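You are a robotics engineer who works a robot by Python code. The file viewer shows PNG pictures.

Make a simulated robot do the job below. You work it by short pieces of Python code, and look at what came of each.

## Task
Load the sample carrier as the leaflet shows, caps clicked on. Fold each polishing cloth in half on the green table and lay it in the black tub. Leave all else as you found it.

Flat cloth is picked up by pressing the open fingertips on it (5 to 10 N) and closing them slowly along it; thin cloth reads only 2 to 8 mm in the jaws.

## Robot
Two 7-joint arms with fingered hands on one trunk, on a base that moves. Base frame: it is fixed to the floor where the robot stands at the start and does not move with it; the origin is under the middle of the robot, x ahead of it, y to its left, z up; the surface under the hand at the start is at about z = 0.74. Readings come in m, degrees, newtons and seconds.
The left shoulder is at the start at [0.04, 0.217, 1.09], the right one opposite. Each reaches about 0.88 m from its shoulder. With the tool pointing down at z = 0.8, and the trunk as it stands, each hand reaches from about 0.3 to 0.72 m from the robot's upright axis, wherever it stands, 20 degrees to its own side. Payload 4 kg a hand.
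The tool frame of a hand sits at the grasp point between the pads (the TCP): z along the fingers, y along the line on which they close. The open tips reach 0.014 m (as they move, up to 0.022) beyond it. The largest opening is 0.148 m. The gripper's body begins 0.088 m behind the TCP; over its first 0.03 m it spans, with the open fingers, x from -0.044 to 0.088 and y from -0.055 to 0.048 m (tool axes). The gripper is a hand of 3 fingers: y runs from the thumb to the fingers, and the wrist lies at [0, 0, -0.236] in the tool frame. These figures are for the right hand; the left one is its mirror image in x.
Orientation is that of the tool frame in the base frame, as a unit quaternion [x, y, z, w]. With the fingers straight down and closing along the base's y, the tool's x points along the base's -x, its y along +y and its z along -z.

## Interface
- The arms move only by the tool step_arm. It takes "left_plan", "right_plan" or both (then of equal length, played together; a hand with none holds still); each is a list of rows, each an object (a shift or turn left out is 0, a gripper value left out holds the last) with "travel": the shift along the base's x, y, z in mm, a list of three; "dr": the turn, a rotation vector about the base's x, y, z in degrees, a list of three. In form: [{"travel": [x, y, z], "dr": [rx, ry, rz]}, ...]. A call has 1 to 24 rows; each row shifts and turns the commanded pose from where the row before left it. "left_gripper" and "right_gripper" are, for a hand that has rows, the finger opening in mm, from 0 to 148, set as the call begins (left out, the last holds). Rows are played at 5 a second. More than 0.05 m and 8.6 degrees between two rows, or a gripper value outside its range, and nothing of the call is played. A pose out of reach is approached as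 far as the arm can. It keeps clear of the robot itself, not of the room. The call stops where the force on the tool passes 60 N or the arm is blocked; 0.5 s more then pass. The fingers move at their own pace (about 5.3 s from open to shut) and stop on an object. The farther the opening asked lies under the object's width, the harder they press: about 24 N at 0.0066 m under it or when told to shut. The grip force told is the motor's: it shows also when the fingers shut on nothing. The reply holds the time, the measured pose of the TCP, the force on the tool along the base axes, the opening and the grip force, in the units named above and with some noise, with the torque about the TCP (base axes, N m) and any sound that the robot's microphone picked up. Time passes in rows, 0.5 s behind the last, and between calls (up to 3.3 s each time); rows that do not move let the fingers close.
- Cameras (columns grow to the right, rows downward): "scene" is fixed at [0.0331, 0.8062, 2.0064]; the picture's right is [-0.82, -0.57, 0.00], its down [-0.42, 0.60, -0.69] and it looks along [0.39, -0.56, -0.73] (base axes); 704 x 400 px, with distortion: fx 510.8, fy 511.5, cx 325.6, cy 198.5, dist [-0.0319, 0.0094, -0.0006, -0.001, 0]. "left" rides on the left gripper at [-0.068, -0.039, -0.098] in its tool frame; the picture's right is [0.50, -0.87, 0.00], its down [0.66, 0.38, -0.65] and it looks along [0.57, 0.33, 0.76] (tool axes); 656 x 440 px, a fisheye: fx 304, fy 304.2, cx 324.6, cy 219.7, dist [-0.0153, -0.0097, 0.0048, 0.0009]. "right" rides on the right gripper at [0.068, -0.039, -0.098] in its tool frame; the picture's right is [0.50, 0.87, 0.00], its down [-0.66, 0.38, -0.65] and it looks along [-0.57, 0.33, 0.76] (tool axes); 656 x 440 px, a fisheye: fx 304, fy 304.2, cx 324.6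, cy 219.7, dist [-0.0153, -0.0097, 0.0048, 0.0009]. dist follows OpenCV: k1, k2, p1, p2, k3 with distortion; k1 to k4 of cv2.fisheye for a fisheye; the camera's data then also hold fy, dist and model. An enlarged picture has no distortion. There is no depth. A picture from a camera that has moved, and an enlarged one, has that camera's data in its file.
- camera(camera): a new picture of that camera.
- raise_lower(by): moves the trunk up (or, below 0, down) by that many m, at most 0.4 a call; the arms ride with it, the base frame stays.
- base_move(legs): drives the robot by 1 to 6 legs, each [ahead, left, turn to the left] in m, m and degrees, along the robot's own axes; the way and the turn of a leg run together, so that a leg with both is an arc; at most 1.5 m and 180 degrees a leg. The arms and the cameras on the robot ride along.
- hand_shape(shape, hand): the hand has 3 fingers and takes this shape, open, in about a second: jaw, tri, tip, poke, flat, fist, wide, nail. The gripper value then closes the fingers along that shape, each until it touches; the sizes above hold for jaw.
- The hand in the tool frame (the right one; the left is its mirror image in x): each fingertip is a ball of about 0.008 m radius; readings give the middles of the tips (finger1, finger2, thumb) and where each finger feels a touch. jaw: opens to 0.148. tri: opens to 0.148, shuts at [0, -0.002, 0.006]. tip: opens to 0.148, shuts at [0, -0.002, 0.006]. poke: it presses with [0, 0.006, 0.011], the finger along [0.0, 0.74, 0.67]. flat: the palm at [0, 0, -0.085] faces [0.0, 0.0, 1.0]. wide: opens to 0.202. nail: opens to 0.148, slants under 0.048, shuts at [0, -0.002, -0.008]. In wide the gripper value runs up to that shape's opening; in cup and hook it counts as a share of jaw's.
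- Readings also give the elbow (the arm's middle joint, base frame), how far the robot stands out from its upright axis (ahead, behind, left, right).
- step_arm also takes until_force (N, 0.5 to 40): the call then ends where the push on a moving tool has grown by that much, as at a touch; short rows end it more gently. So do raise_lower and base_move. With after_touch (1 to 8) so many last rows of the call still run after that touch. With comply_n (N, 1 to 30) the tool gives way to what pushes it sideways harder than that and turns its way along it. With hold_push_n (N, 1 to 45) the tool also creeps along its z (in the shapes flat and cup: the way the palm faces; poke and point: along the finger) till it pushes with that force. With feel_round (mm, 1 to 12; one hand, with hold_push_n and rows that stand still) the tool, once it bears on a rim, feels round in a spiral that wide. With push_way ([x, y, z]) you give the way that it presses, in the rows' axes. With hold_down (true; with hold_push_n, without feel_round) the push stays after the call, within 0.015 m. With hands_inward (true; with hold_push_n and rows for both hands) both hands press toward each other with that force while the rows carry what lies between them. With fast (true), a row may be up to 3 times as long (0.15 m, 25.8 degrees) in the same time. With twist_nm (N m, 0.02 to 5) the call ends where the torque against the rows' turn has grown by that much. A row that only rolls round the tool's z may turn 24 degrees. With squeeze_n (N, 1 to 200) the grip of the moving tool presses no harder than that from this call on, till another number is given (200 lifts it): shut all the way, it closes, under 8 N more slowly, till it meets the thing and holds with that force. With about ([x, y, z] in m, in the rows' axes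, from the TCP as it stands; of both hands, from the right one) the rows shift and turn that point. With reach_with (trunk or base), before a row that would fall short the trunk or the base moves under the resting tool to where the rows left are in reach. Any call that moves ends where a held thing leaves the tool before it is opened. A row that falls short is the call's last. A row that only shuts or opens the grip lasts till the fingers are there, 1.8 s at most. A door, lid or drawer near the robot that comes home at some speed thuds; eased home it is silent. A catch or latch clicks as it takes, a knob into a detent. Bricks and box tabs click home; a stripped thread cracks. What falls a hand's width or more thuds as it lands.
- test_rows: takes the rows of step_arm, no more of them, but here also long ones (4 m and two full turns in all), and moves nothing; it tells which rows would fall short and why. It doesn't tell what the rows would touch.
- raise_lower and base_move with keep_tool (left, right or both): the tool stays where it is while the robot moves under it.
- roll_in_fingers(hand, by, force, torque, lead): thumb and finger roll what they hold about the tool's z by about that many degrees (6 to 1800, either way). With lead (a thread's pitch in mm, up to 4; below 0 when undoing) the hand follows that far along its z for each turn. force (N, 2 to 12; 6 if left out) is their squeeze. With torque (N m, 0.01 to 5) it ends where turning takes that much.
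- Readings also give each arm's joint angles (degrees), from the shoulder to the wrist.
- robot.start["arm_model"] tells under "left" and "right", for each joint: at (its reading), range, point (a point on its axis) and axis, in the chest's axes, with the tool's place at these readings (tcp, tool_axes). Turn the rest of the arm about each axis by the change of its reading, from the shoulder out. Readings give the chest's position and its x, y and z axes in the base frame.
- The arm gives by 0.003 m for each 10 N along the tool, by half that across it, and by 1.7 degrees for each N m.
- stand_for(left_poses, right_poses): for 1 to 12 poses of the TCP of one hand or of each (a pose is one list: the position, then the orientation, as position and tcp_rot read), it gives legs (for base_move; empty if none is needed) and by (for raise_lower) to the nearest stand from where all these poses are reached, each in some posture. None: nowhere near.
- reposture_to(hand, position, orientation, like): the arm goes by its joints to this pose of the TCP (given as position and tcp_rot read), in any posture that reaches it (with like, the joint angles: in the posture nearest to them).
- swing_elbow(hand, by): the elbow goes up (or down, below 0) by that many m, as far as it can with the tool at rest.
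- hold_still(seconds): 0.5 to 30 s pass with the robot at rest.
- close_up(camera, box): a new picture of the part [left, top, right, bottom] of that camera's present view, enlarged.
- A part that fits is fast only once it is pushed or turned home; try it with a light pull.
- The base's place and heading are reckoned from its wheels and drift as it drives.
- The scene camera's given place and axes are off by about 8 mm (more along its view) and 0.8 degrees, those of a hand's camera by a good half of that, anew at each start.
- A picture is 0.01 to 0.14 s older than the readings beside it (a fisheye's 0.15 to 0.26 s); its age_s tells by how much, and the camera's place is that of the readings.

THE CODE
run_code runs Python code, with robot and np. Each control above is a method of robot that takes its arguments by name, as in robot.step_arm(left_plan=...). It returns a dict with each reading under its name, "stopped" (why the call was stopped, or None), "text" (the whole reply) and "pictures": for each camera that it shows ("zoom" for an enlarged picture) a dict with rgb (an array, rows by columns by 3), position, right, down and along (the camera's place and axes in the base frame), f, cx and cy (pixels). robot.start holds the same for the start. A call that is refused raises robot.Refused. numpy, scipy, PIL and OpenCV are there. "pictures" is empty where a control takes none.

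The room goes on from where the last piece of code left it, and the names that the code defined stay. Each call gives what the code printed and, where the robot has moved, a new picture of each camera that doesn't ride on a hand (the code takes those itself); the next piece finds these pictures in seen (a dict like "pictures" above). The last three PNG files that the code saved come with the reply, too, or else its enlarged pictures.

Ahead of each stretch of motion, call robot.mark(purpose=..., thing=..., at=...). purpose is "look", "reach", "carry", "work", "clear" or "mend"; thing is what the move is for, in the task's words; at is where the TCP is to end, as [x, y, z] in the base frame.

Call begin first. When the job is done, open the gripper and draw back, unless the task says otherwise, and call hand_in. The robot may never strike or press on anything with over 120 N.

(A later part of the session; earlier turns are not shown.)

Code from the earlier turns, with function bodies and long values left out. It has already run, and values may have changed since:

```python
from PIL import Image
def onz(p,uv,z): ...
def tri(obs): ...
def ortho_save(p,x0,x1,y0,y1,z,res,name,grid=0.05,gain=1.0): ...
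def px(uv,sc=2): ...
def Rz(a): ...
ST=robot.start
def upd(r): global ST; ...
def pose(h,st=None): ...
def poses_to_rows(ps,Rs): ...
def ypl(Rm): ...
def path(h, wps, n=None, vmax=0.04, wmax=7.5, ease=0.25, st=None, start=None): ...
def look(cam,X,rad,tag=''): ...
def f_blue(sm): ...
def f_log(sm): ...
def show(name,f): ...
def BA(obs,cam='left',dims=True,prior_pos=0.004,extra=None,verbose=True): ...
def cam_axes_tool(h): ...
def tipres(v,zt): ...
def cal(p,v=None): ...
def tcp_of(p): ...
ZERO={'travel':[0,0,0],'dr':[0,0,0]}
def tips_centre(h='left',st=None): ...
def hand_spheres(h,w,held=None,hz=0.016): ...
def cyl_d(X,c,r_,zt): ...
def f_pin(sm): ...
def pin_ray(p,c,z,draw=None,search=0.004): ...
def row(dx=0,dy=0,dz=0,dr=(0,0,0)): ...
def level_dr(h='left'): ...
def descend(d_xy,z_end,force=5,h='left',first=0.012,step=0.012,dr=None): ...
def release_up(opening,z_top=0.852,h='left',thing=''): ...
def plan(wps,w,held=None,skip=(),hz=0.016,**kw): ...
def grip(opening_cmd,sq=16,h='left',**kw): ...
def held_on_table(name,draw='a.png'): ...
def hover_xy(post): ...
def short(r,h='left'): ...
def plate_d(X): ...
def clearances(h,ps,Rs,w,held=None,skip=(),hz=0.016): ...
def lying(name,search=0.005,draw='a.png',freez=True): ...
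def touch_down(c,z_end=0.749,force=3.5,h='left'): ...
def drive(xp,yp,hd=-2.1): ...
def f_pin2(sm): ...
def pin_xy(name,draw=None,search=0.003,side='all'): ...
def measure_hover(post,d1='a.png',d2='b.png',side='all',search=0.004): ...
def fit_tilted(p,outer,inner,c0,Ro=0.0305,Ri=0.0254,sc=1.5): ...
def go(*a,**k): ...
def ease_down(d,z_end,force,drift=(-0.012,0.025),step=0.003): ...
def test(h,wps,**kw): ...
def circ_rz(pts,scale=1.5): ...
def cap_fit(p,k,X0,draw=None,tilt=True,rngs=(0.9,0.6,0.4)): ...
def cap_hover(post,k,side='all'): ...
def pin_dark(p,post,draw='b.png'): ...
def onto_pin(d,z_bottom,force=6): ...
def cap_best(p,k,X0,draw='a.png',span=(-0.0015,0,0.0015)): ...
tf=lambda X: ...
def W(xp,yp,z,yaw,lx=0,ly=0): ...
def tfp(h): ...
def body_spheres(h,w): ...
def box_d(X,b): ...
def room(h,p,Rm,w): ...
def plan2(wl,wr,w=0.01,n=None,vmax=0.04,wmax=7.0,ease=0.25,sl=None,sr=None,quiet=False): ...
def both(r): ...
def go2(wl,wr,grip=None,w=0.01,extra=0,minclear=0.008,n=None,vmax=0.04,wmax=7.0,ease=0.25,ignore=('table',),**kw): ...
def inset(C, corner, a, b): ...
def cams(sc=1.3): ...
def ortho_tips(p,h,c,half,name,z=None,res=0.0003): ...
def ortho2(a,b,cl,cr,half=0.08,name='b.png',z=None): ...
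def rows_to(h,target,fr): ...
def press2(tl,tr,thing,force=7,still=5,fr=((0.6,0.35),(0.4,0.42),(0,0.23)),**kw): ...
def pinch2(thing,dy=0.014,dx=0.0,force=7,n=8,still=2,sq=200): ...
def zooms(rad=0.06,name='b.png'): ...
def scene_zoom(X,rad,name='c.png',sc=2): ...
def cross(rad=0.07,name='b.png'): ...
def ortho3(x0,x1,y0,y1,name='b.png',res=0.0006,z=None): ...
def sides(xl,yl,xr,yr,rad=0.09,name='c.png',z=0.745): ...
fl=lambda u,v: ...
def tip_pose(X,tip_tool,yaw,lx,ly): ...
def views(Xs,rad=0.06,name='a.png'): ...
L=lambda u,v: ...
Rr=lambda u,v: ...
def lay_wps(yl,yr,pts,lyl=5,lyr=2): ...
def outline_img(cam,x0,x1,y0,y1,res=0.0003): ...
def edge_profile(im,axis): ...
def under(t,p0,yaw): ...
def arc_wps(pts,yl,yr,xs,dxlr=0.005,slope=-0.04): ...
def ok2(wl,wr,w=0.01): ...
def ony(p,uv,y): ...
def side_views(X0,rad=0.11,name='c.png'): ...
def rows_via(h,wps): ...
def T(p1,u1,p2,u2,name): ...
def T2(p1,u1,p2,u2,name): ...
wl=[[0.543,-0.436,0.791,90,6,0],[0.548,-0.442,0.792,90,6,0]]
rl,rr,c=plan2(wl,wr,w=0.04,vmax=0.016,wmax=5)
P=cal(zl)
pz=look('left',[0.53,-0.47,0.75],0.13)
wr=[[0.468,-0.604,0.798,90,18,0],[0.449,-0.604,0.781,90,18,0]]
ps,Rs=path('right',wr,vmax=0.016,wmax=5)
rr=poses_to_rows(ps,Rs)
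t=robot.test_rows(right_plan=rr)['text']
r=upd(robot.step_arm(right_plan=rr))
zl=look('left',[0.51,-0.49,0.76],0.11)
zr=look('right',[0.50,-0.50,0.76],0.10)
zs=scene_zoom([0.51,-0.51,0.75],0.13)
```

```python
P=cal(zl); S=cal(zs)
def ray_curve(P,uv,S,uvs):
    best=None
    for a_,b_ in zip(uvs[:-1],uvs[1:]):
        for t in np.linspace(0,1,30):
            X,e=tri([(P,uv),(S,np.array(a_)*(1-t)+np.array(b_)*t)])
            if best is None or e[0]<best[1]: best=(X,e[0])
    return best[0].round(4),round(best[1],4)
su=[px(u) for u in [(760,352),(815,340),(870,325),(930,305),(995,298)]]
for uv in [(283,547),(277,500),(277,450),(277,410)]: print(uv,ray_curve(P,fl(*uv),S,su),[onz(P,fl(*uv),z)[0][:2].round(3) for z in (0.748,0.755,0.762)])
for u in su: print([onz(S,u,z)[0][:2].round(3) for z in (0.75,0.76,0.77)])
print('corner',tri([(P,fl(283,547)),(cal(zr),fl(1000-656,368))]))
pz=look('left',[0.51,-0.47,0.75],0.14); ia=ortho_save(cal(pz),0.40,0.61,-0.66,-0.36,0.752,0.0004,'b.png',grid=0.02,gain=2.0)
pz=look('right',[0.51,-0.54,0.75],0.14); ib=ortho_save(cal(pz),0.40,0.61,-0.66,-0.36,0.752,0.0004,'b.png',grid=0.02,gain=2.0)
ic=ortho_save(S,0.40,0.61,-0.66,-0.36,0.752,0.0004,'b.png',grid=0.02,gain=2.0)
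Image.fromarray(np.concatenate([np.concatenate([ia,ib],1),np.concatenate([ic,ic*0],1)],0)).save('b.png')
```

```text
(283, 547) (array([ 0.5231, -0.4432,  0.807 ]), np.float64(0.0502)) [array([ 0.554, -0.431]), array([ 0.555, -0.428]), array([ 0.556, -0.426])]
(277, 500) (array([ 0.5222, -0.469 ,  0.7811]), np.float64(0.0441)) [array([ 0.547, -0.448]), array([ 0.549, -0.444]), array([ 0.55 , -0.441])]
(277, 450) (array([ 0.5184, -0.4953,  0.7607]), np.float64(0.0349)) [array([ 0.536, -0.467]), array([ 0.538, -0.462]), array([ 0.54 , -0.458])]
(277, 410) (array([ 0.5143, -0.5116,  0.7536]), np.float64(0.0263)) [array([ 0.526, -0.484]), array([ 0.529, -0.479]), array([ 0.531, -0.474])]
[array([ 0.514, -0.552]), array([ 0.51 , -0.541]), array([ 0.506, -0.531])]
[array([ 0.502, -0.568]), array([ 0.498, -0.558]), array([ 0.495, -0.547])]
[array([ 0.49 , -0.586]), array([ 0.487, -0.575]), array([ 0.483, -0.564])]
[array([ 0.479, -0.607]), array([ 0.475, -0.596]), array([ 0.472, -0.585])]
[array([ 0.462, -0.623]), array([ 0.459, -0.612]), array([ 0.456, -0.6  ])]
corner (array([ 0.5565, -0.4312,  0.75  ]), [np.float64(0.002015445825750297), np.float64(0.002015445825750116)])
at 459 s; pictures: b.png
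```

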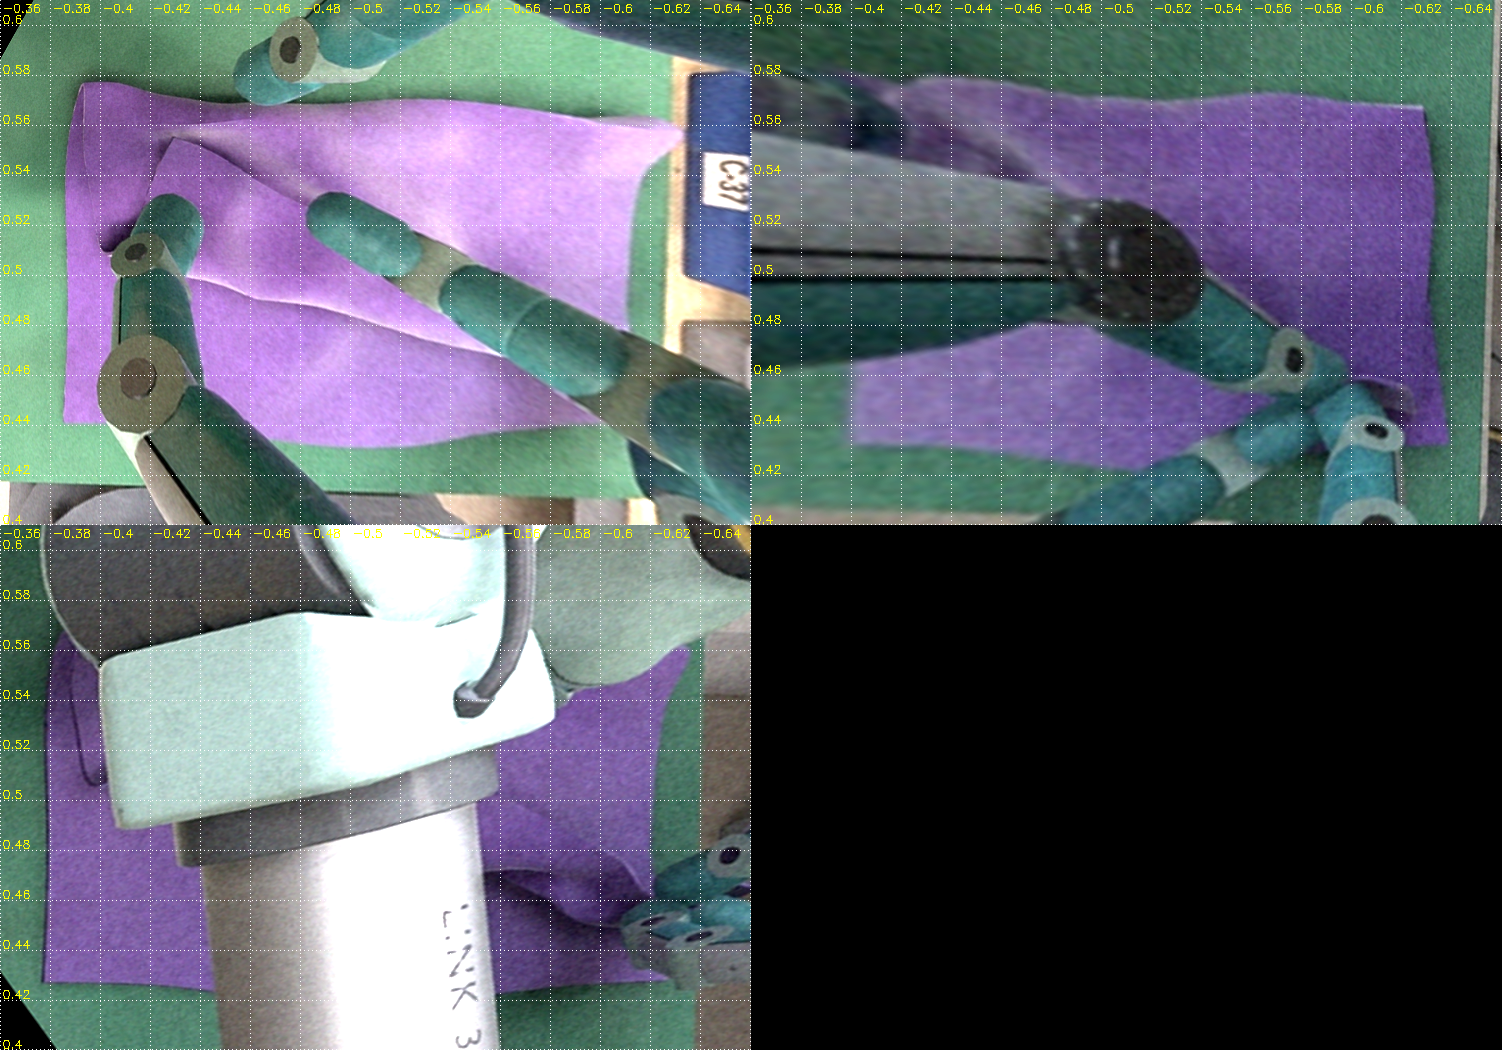

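```python
def front_tip(w): # left hand: the finger that points along az = yaw-90
    r_=w/2+0.008; return np.array([r_*np.sin(np.radians(0)),0,0])
t_,Rm=pose('left'); tips=np.array(ST['left_fingertips']); print(tips,(t_+tips@Rm.T).round(4))
def ftool(w):
    i=int(np.argmax((tips@Rm.T)[:,0])); d=tips[i,:2]/np.linalg.norm(tips[i,:2]); return np.r_[d*(w/2+0.008),0.006]
print(ftool(0.07))
def hook(X,yaw,lean,w):
    az=np.radians(yaw+90); return tip_pose(X,ftool(w),yaw,lean*np.cos(az),lean*np.sin(az))
for yaw,ln,w in ((75,18,0.07),(85,18,0.07),(90,18,0.07),(75,18,0.055),(90,20,0.06)):
    wl=[hook([0.545,-0.50,0.778],yaw+5,8,w),hook([0.527,-0.526,0.754],yaw,ln,w),hook([0.502,-0.513,0.753],yaw,ln,w),hook([0.522,-0.465,0.757],yaw,ln,w)]
    wr=[[*pose('right')[0],90,18,0]]; wr2=[[*pose('right')[0],90,17,10]]
    for q in (wr,wr2):
        rl,rr,c=plan2(wl,q,w=w,quiet=True,vmax=0.02); print(yaw,ln,w,len(rl),c,robot.test_rows(left_plan=rl,right_plan=rr)['text'][:60].split('\n')[0])
print(np.round(wl,3))
```

```text
[[-0.0262  0.0138  0.0064]
 [ 0.0259  0.0142  0.0066]
 [-0.0007 -0.0299  0.0062]] [[ 0.5348 -0.4157  0.7838]
 [ 0.5348 -0.4678  0.7832]
 [ 0.5784 -0.441   0.7886]]
[-0.001 -0.043  0.006]
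75 18 0.07 13 {'l:shelf': (0.016, 5.0), 'l:table': (0.006, 9.0), 'r:table': (0.021, 0.0), 'hands': (0.004, 8.0)} every row is in reach
75 18 0.07 13 {'l:shelf': (0.016, 5.0), 'l:table': (0.006, 9.0), 'r:table': (0.016, 13.0), 'hands': (0.005, 9.0)} every row is in reach
85 18 0.07 13 {'l:shelf': (0.017, 5.0), 'l:table': (0.006, 9.0), 'r:table': (0.021, 0.0), 'hands': (0.001, 9.0)} every row is in reach
85 18 0.07 13 {'l:shelf': (0.017, 5.0), 'l:table': (0.006, 9.0), 'r:table': (0.016, 13.0), 'hands': (0.002, 9.0)} every row is in reach
90 18 0.07 13 {'l:shelf': (0.017, 5.5), 'l:table': (0.006, 9.0), 'r:table': (0.021, 0.0), 'hands': (0.001, 9.0)} every row is in reach
90 18 0.07 13 {'l:shelf': (0.017, 5.5), 'l:table': (0.006, 9.0), 'r:table': (0.016, 13.0), 'hands': (0.001, 9.0)} every row is in reach
75 18 0.055 13 {'l:shelf': (0.014, 4.5), 'l:table': (0.006, 9.0), 'r:table': (0.023, 13.0), 'hands': (0.012, 9.0)} every row is in reach
75 18 0.055 13 {'l:shelf': (0.014, 4.5), 'l:table': (0.006, 9.0), 'r:table': (0.018, 13.0), 'hands': (0.012, 9.0)} every row is in reach
90 20 0.06 14 {'l:shelf': (0.015, 5.5), 'l:table': (0.006, 10.0), 'r:table': (0.022, 0.0), 'hands': (0.005, 8.0)} every row is in reach
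90 20 0.06 14 {'l:shelf': (0.015, 5.5), 'l:table': (0.006, 10.0), 'r:table': (0.017, 12.5), 'hands': (0.008, 8.0)} every row is in reach
[[  0.508  -0.504   0.789  95.     -7.97   -0.697]
 [  0.493  -0.527   0.773  90.    -20.      0.   ]
 [  0.468  -0.514   0.772  90.    -20.      0.   ]
 [  0.488  -0.466   0.776  90.    -20.      0.   ]]
at 459 s; pictures: scene
```

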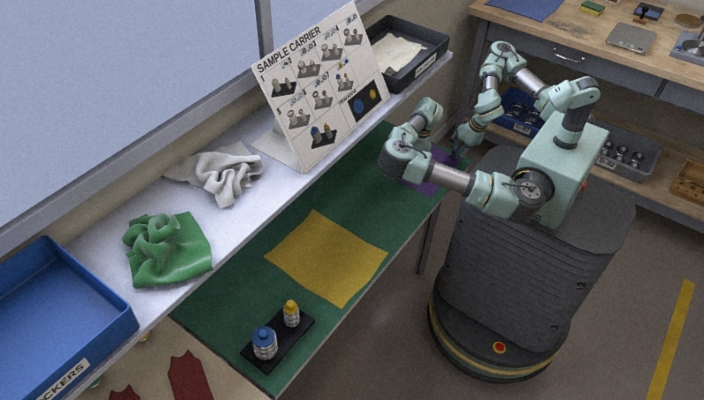

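```python
w=0.055
wl=[hook([0.556,-0.485,0.778],82,6,w),hook([0.538,-0.512,0.763],76,15,w),hook([0.530,-0.518,0.755],75,18,w)]
def go1(h,wps,w=0.01,vmax=0.02,wmax=7,grip=None,minclear=0.006,extra=0,**kw):
    o='right' if h=='left' else 'left'; stay=[[*pose(o)[0],*ypl(pose(o)[1])]]
    rl,rr,c=plan2(*((wps,stay) if h=='left' else (stay,wps)),w=w,vmax=vmax,wmax=wmax)
    bad={k:v for k,v in c.items() if v[0]<minclear and not k.endswith('table')}; assert not bad,bad
    a={h+'_plan':(rl if h=='left' else rr)+[ZERO]*extra}
    t=robot.test_rows(**a)['text']; assert t.startswith('every row'),t
    if grip is not None: a[h+'_gripper']=grip
    r=upd(robot.step_arm(**a,**kw)); short(r,h)
    if r['stopped']: raise RuntimeError(r['stopped'])
    return r
robot.mark(purpose='mend',thing='turned-back flap of purple polishing cloth',at=wl[-1][:3])
r=go1('left',wl,w=w,grip=55,vmax=0.022)
a,b=cams()
zl=look('left',[0.515,-0.49,0.755],0.07); zr=look('right',[0.52,-0.50,0.76],0.07)
Image.fromarray(np.clip(np.concatenate([zr['rgb'],zl['rgb']],1)[::-1,::-1]*1.9,0,255).astype(np.uint8)).save('b.png'); print(zl['position'])
```

```text
6 rows {'l:shelf': (0.014, 3.0), 'l:table': (0.008, 6.0), 'r:table': (0.023, 6.0), 'hands': (0.027, 6.0)}
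t 461.1 | p [0.4993, -0.5109, 0.7718] ypl [ 74.7 -17.6   4.7] F [-0.1, 0.7, 0.7] w 0.0533 g 0.1 | elbow [0.499, -0.26, 1.032] q [98.1, 11.0, -99.0, 92.3, -100.7, 108.8, 30.8] chest z 0.9845 base [0.0934, -0.5024, -2.2] []
[ 0.5815 -0.463   0.8515]
at 461 s; pictures: scene, a.png, b.png
```

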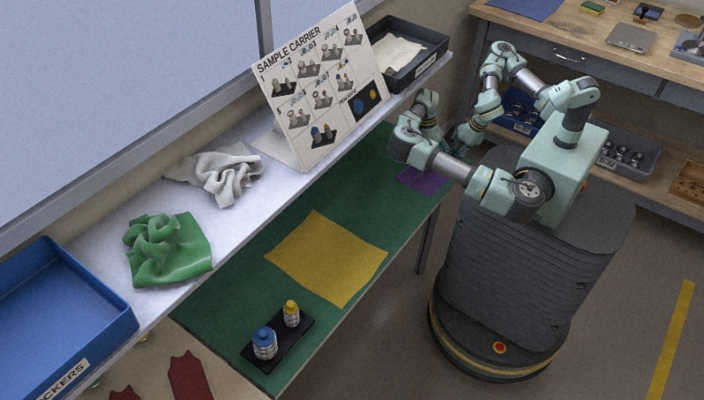

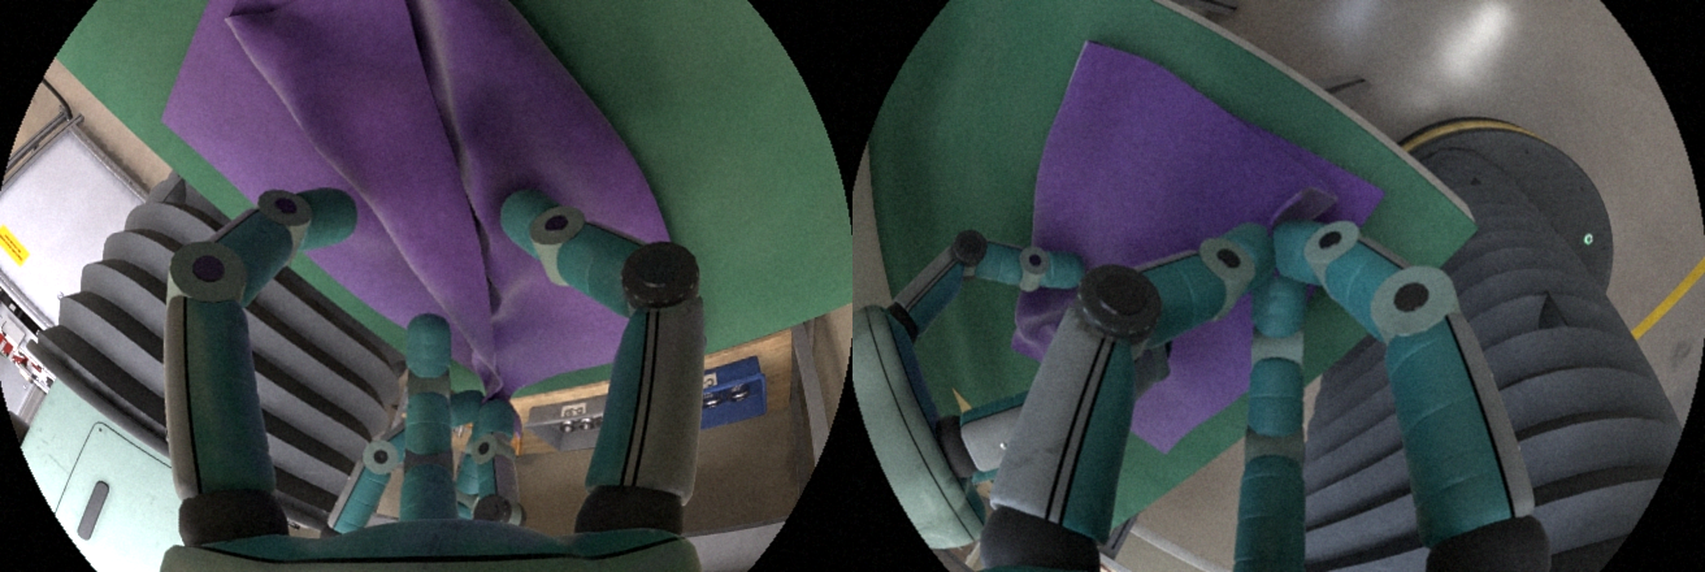

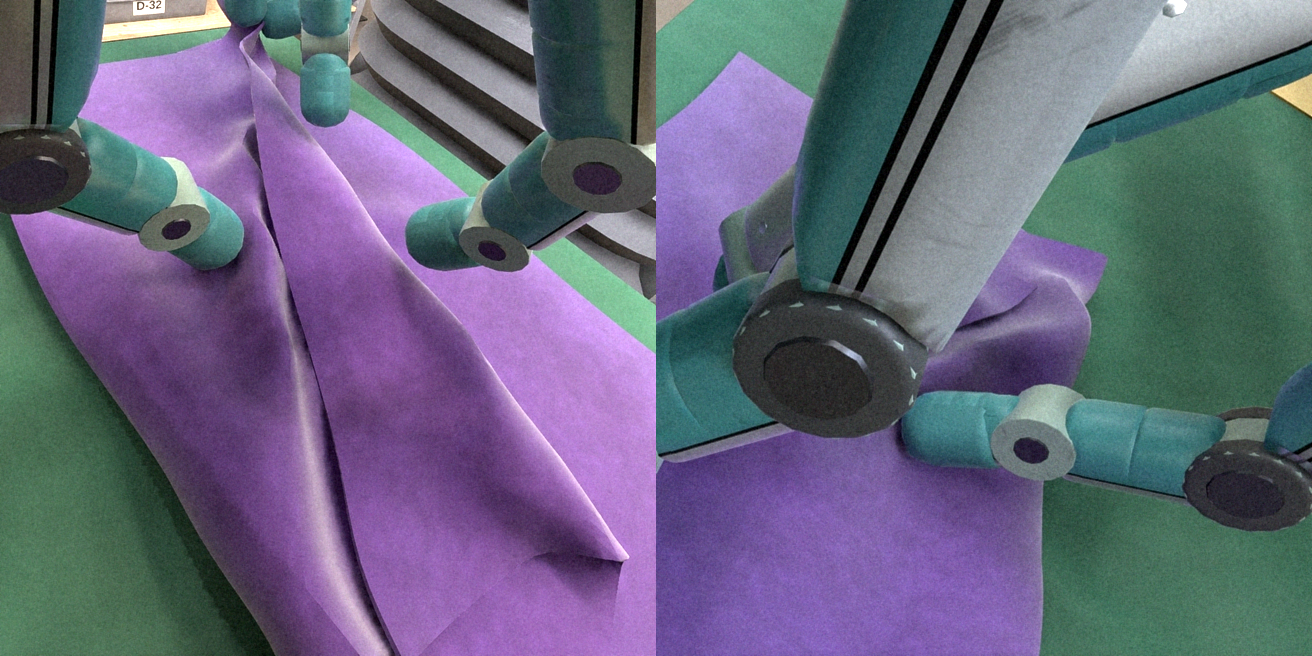

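```python
Q=cal(zl); qu=[fl(*u) for u in [(400,655),(370,595),(345,500),(325,400),(295,300),(272,220),(255,130),(252,70),(243,40)]]
for uv in [(283,547),(277,500),(277,450),(277,410)]: print(uv,ray_curve(P,fl(*uv),Q,qu))
for u in su[1:]: print('scene',ray_curve(S,u,Q,qu))
print('hinge end',tri([(P,fl(450,540)),(Q,fl(627,559))]))
t_,Rm=pose('left'); print((t_+np.array(ST['left_fingertips'])@Rm.T).round(4))
z7=look('left',[0.51,-0.52,0.757],0.035); z8=look('left',[0.545,-0.44,0.752],0.04)
Image.fromarray(np.clip(np.concatenate([z8['rgb'],z7['rgb']],1)[::-1,::-1]*2.0,0,255).astype(np.uint8)).save('b.png')
```

```text
(283, 547) (array([ 0.5528, -0.4322,  0.7466]), np.float64(0.0014))
(277, 500) (array([ 0.5477, -0.4468,  0.7499]), np.float64(0.0001))
(277, 450) (array([ 0.5372, -0.4647,  0.7512]), np.float64(0.0001))
(277, 410) (array([ 0.5268, -0.4829,  0.75  ]), np.float64(0.0))
scene (array([ 0.4951, -0.5483,  0.7684]), np.float64(0.0))
scene (array([ 0.4833, -0.5643,  0.7694]), np.float64(0.0001))
scene (array([ 0.4716, -0.5848,  0.77  ]), np.float64(0.0001))
scene (array([ 0.4569, -0.6043,  0.7618]), np.float64(0.0036))
hinge end (array([ 0.5066, -0.404 ,  0.7499]), [np.float64(0.0007952062950691118), np.float64(0.0007952062950690426)])
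[[ 0.4904 -0.4768  0.7714]
 [ 0.4734 -0.5363  0.7715]
 [ 0.5308 -0.5192  0.7553]]
at 461 s; pictures: b.png
```

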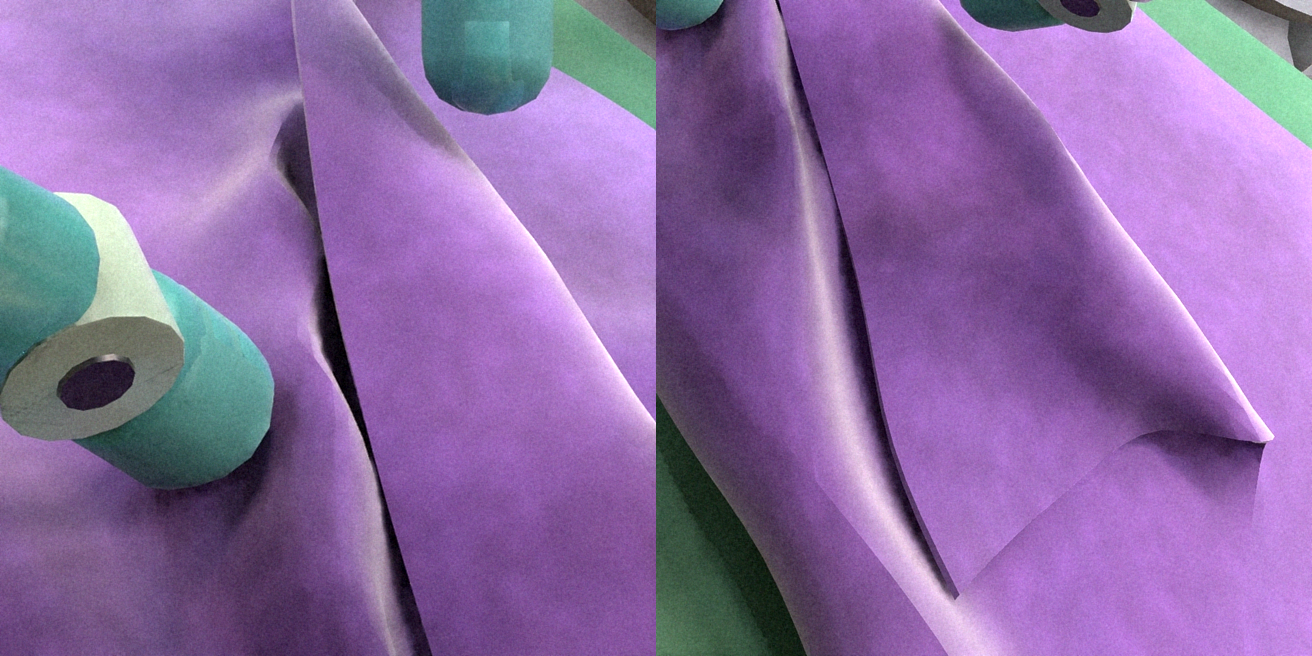

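```python
wl=[hook([0.514,-0.519,0.7555],75,18,w),hook([0.503,-0.510,0.756],75,18,w),hook([0.506,-0.492,0.758],75,18,w)]
robot.mark(purpose='mend',thing='turned-back flap of purple polishing cloth',at=wl[-1][:3])
r=go1('left',wl,w=w,vmax=0.010)
a,b=cams()
zl=look('left',[0.51,-0.475,0.76],0.07); zr=look('right',[0.51,-0.49,0.76],0.07)
Image.fromarray(np.clip(np.concatenate([zr['rgb'],zl['rgb']],1)[::-1,::-1]*1.9,0,255).astype(np.uint8)).save('b.png'); print(zl['position'])
```

```text
7 rows {'l:shelf': (0.036, 7.0), 'l:table': (0.008, 1.5), 'r:table': (0.023, 7.0), 'hands': (0.012, 4.0)}
t 462.9 | p [0.4749, -0.4847, 0.7744] ypl [ 75.1 -17.3   4.1] F [-0.1, 0.0, 0.7] w 0.0533 g 0.0 | elbow [0.495, -0.227, 1.031] q [98.0, 16.2, -97.6, 101.8, -101.0, 107.4, 36.4] chest z 0.9845 base [0.0934, -0.5024, -2.2] []
[ 0.5563 -0.4354  0.8541]
at 463 s; pictures: scene, a.png, b.png
```

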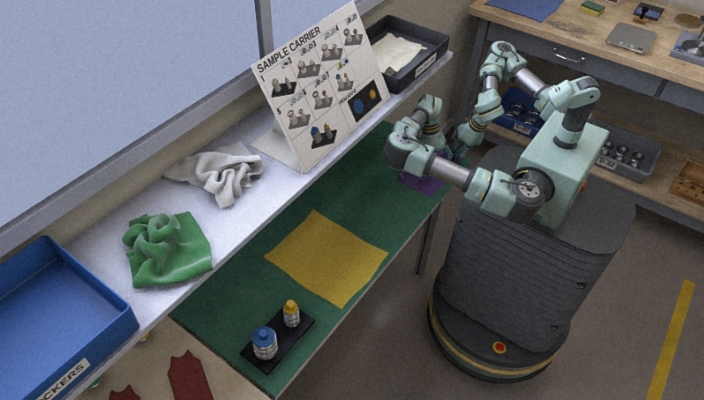

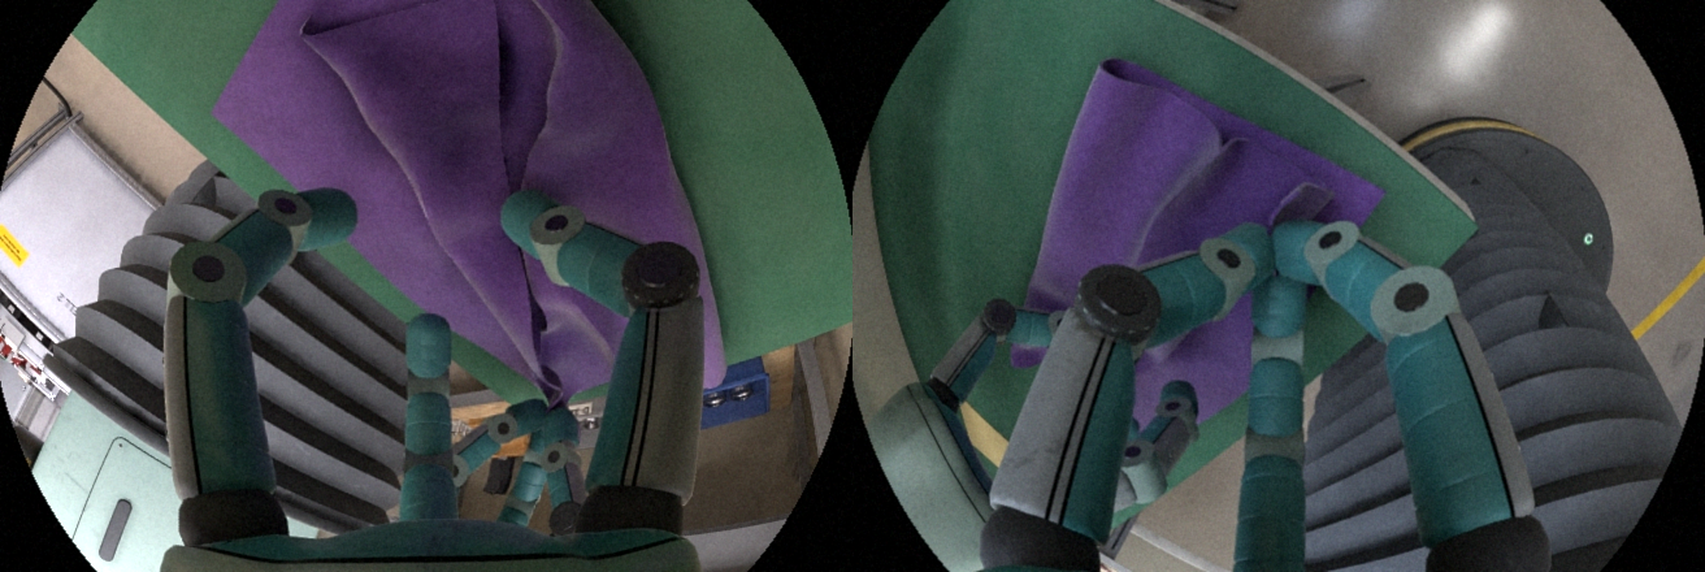

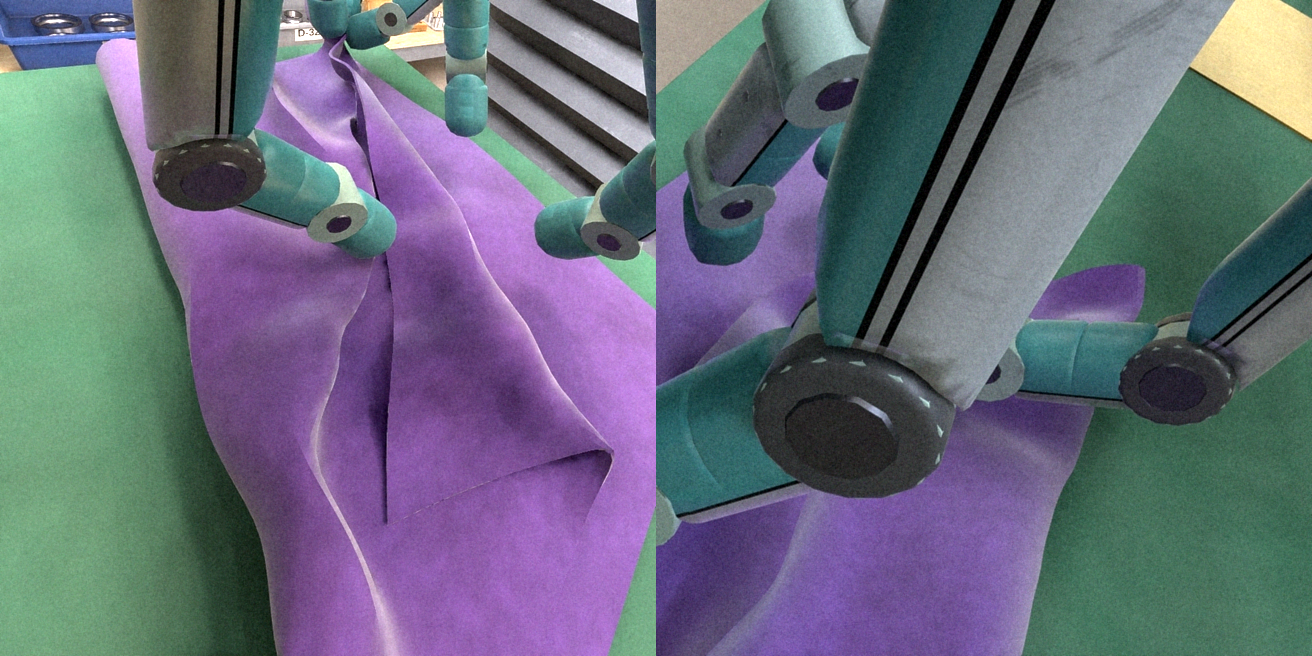

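```python
zs=scene_zoom([0.51,-0.50,0.75],0.14)
pl_=look('left',[0.51,-0.46,0.75],0.14); ia=ortho_save(cal(pl_),0.40,0.61,-0.66,-0.36,0.752,0.0004,'b.png',grid=0.02,gain=2.0)
pr_=look('right',[0.50,-0.54,0.75],0.14); ib=ortho_save(cal(pr_),0.40,0.61,-0.66,-0.36,0.752,0.0004,'b.png',grid=0.02,gain=2.0)
ic=ortho_save(cal(zs),0.40,0.61,-0.66,-0.36,0.752,0.0004,'b.png',grid=0.02,gain=2.0)
Image.fromarray(np.concatenate([np.concatenate([ia,ib],1),np.concatenate([ic,ic*0],1)],0)).save('b.png')
z7=look('left',[0.503,-0.485,0.757],0.03); z8=look('left',[0.53,-0.42,0.752],0.045)
Image.fromarray(np.clip(np.concatenate([z8['rgb'],z7['rgb']],1)[::-1,::-1]*2.0,0,255).astype(np.uint8)).save('a.png')
```

```text
at 463 s; pictures: c.png, b.png, a.png
```

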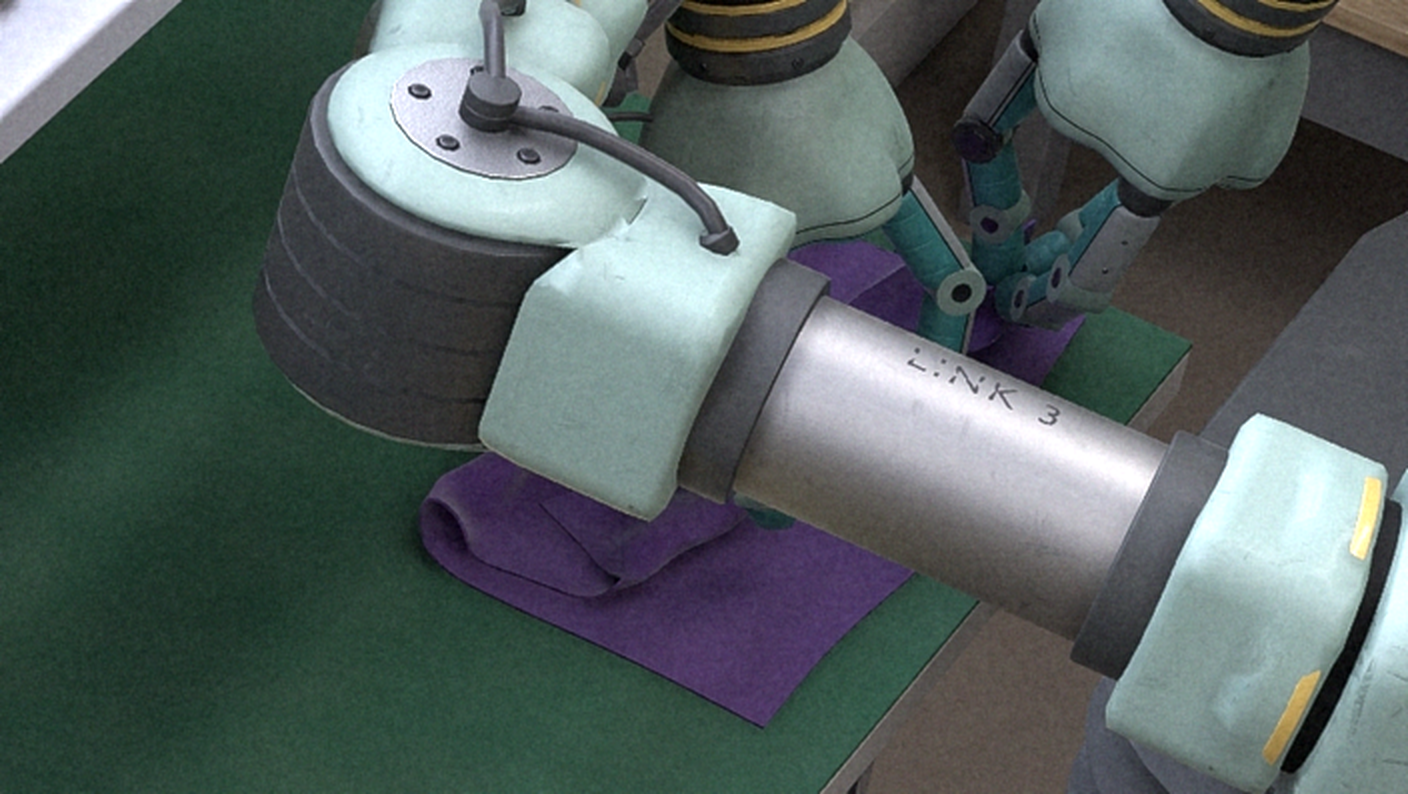

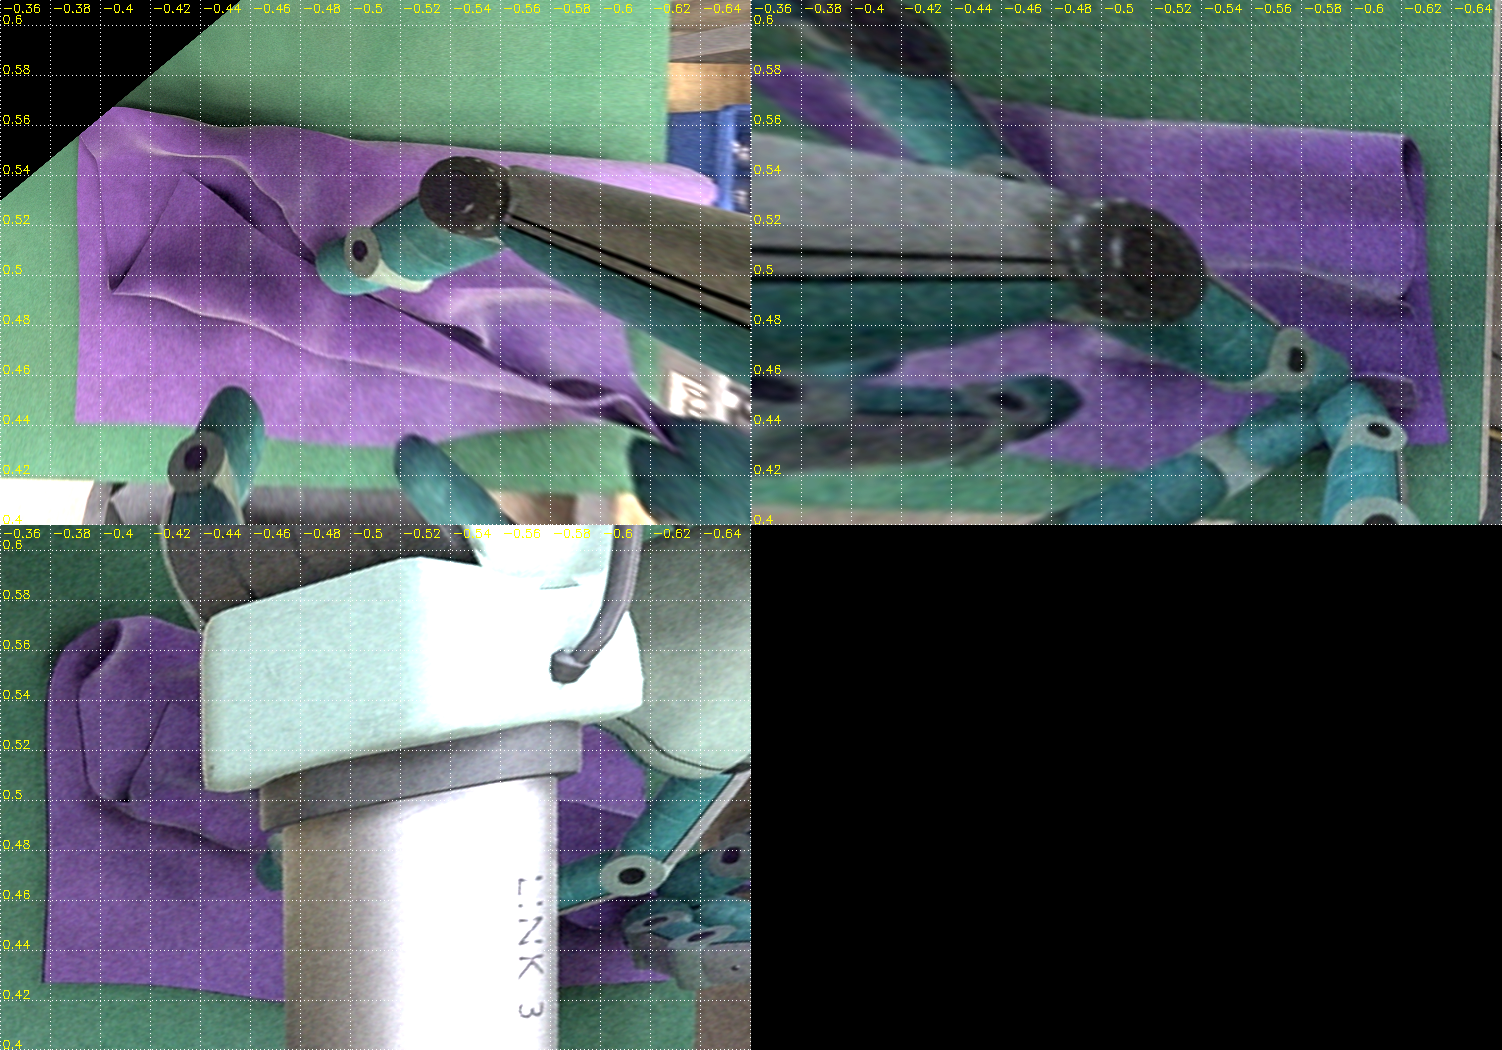

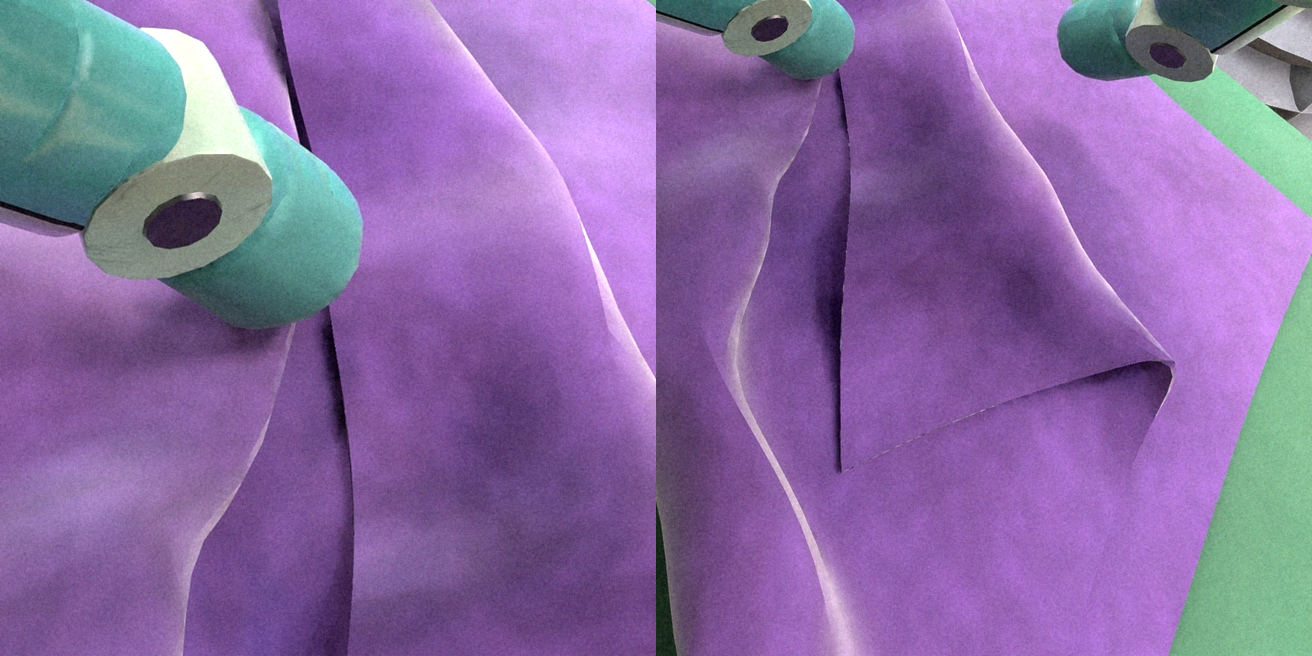

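```python
wl=[[0.482,-0.480,0.792,78,-12,3],[0.505,-0.450,0.800,85,2,0],[0.530,-0.425,0.800,90,10,0]]
wr=[[0.458,-0.604,0.802,90,19,1],[0.492,-0.604,0.838,90,26,3],[0.540,-0.603,0.862,90,34,5]]
o=ok2(wl,wr,w=0.055); print(o); assert o[0]
robot.mark(purpose='mend',thing='turned-back flap of purple polishing cloth',at=wr[-1][:3])
r=go2(wl,wr,w=0.055,vmax=0.022,wmax=6)
a,b=cams()
zl=look('left',[0.53,-0.48,0.77],0.10); zr=look('right',[0.53,-0.48,0.77],0.10)
Image.fromarray(np.clip(np.concatenate([zr['rgb'],zl['rgb']],1)[::-1,::-1]*1.9,0,255).astype(np.uint8)).save('b.png'); print(zl['position'],zr['position'])
zs=scene_zoom([0.52,-0.50,0.77],0.14)
```

```text
(True, 'every row is in reach\nleft fingertips at the last pose, as now bent (base frame): [[0.514, -0.393, 0.791], [0.514, -0.455, 0.791], [0.566, -0.424, 0.8]]\nright fingertips at the last pose, as now bent (base frame): [[0.541, -0.607, 0.852], [0.538, -0.596, 0.853], [0.548, -0.602, 0.859]]', {'l:shelf': (0.02, 2.0), 'l:table': (0.011, 0.0), 'r:table': (0.023, 0.0), 'hands': (0.017, 2.5)})
8 rows {'l:shelf': (0.02, 2.5), 'l:table': (0.011, 0.0), 'r:table': (0.023, 0.0), 'hands': (0.018, 3.0)}
t 464.9 | p [0.5297, -0.4241, 0.7999] ypl [90.1  9.7  0.2] F [-0.3, 0.3, -0.1] w 0.0533 g 0.1 | elbow [0.467, -0.147, 1.062] q [104.0, 29.2, -97.5, 120.8, -121.2, 101.1, 62.1] chest z 0.9845 base [0.0934, -0.5024, -2.2] []
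t 464.9 | p [0.5401, -0.6021, 0.8617] ypl [90.2 34.1  5.1] F [-0.5, 1.7, -2.5] w 0.0 g 13.8 | elbow [0.427, -0.9, 1.08] q [107.3, 32.0, -93.1, 136.0, -142.9, 104.2, 71.0] chest z 0.9845 base [0.0934, -0.5024, -2.2] []
[ 0.5505 -0.3565  0.9021] [ 0.5197 -0.6796  0.9587]
at 465 s; pictures: scene, a.png, b.png, c.png
```

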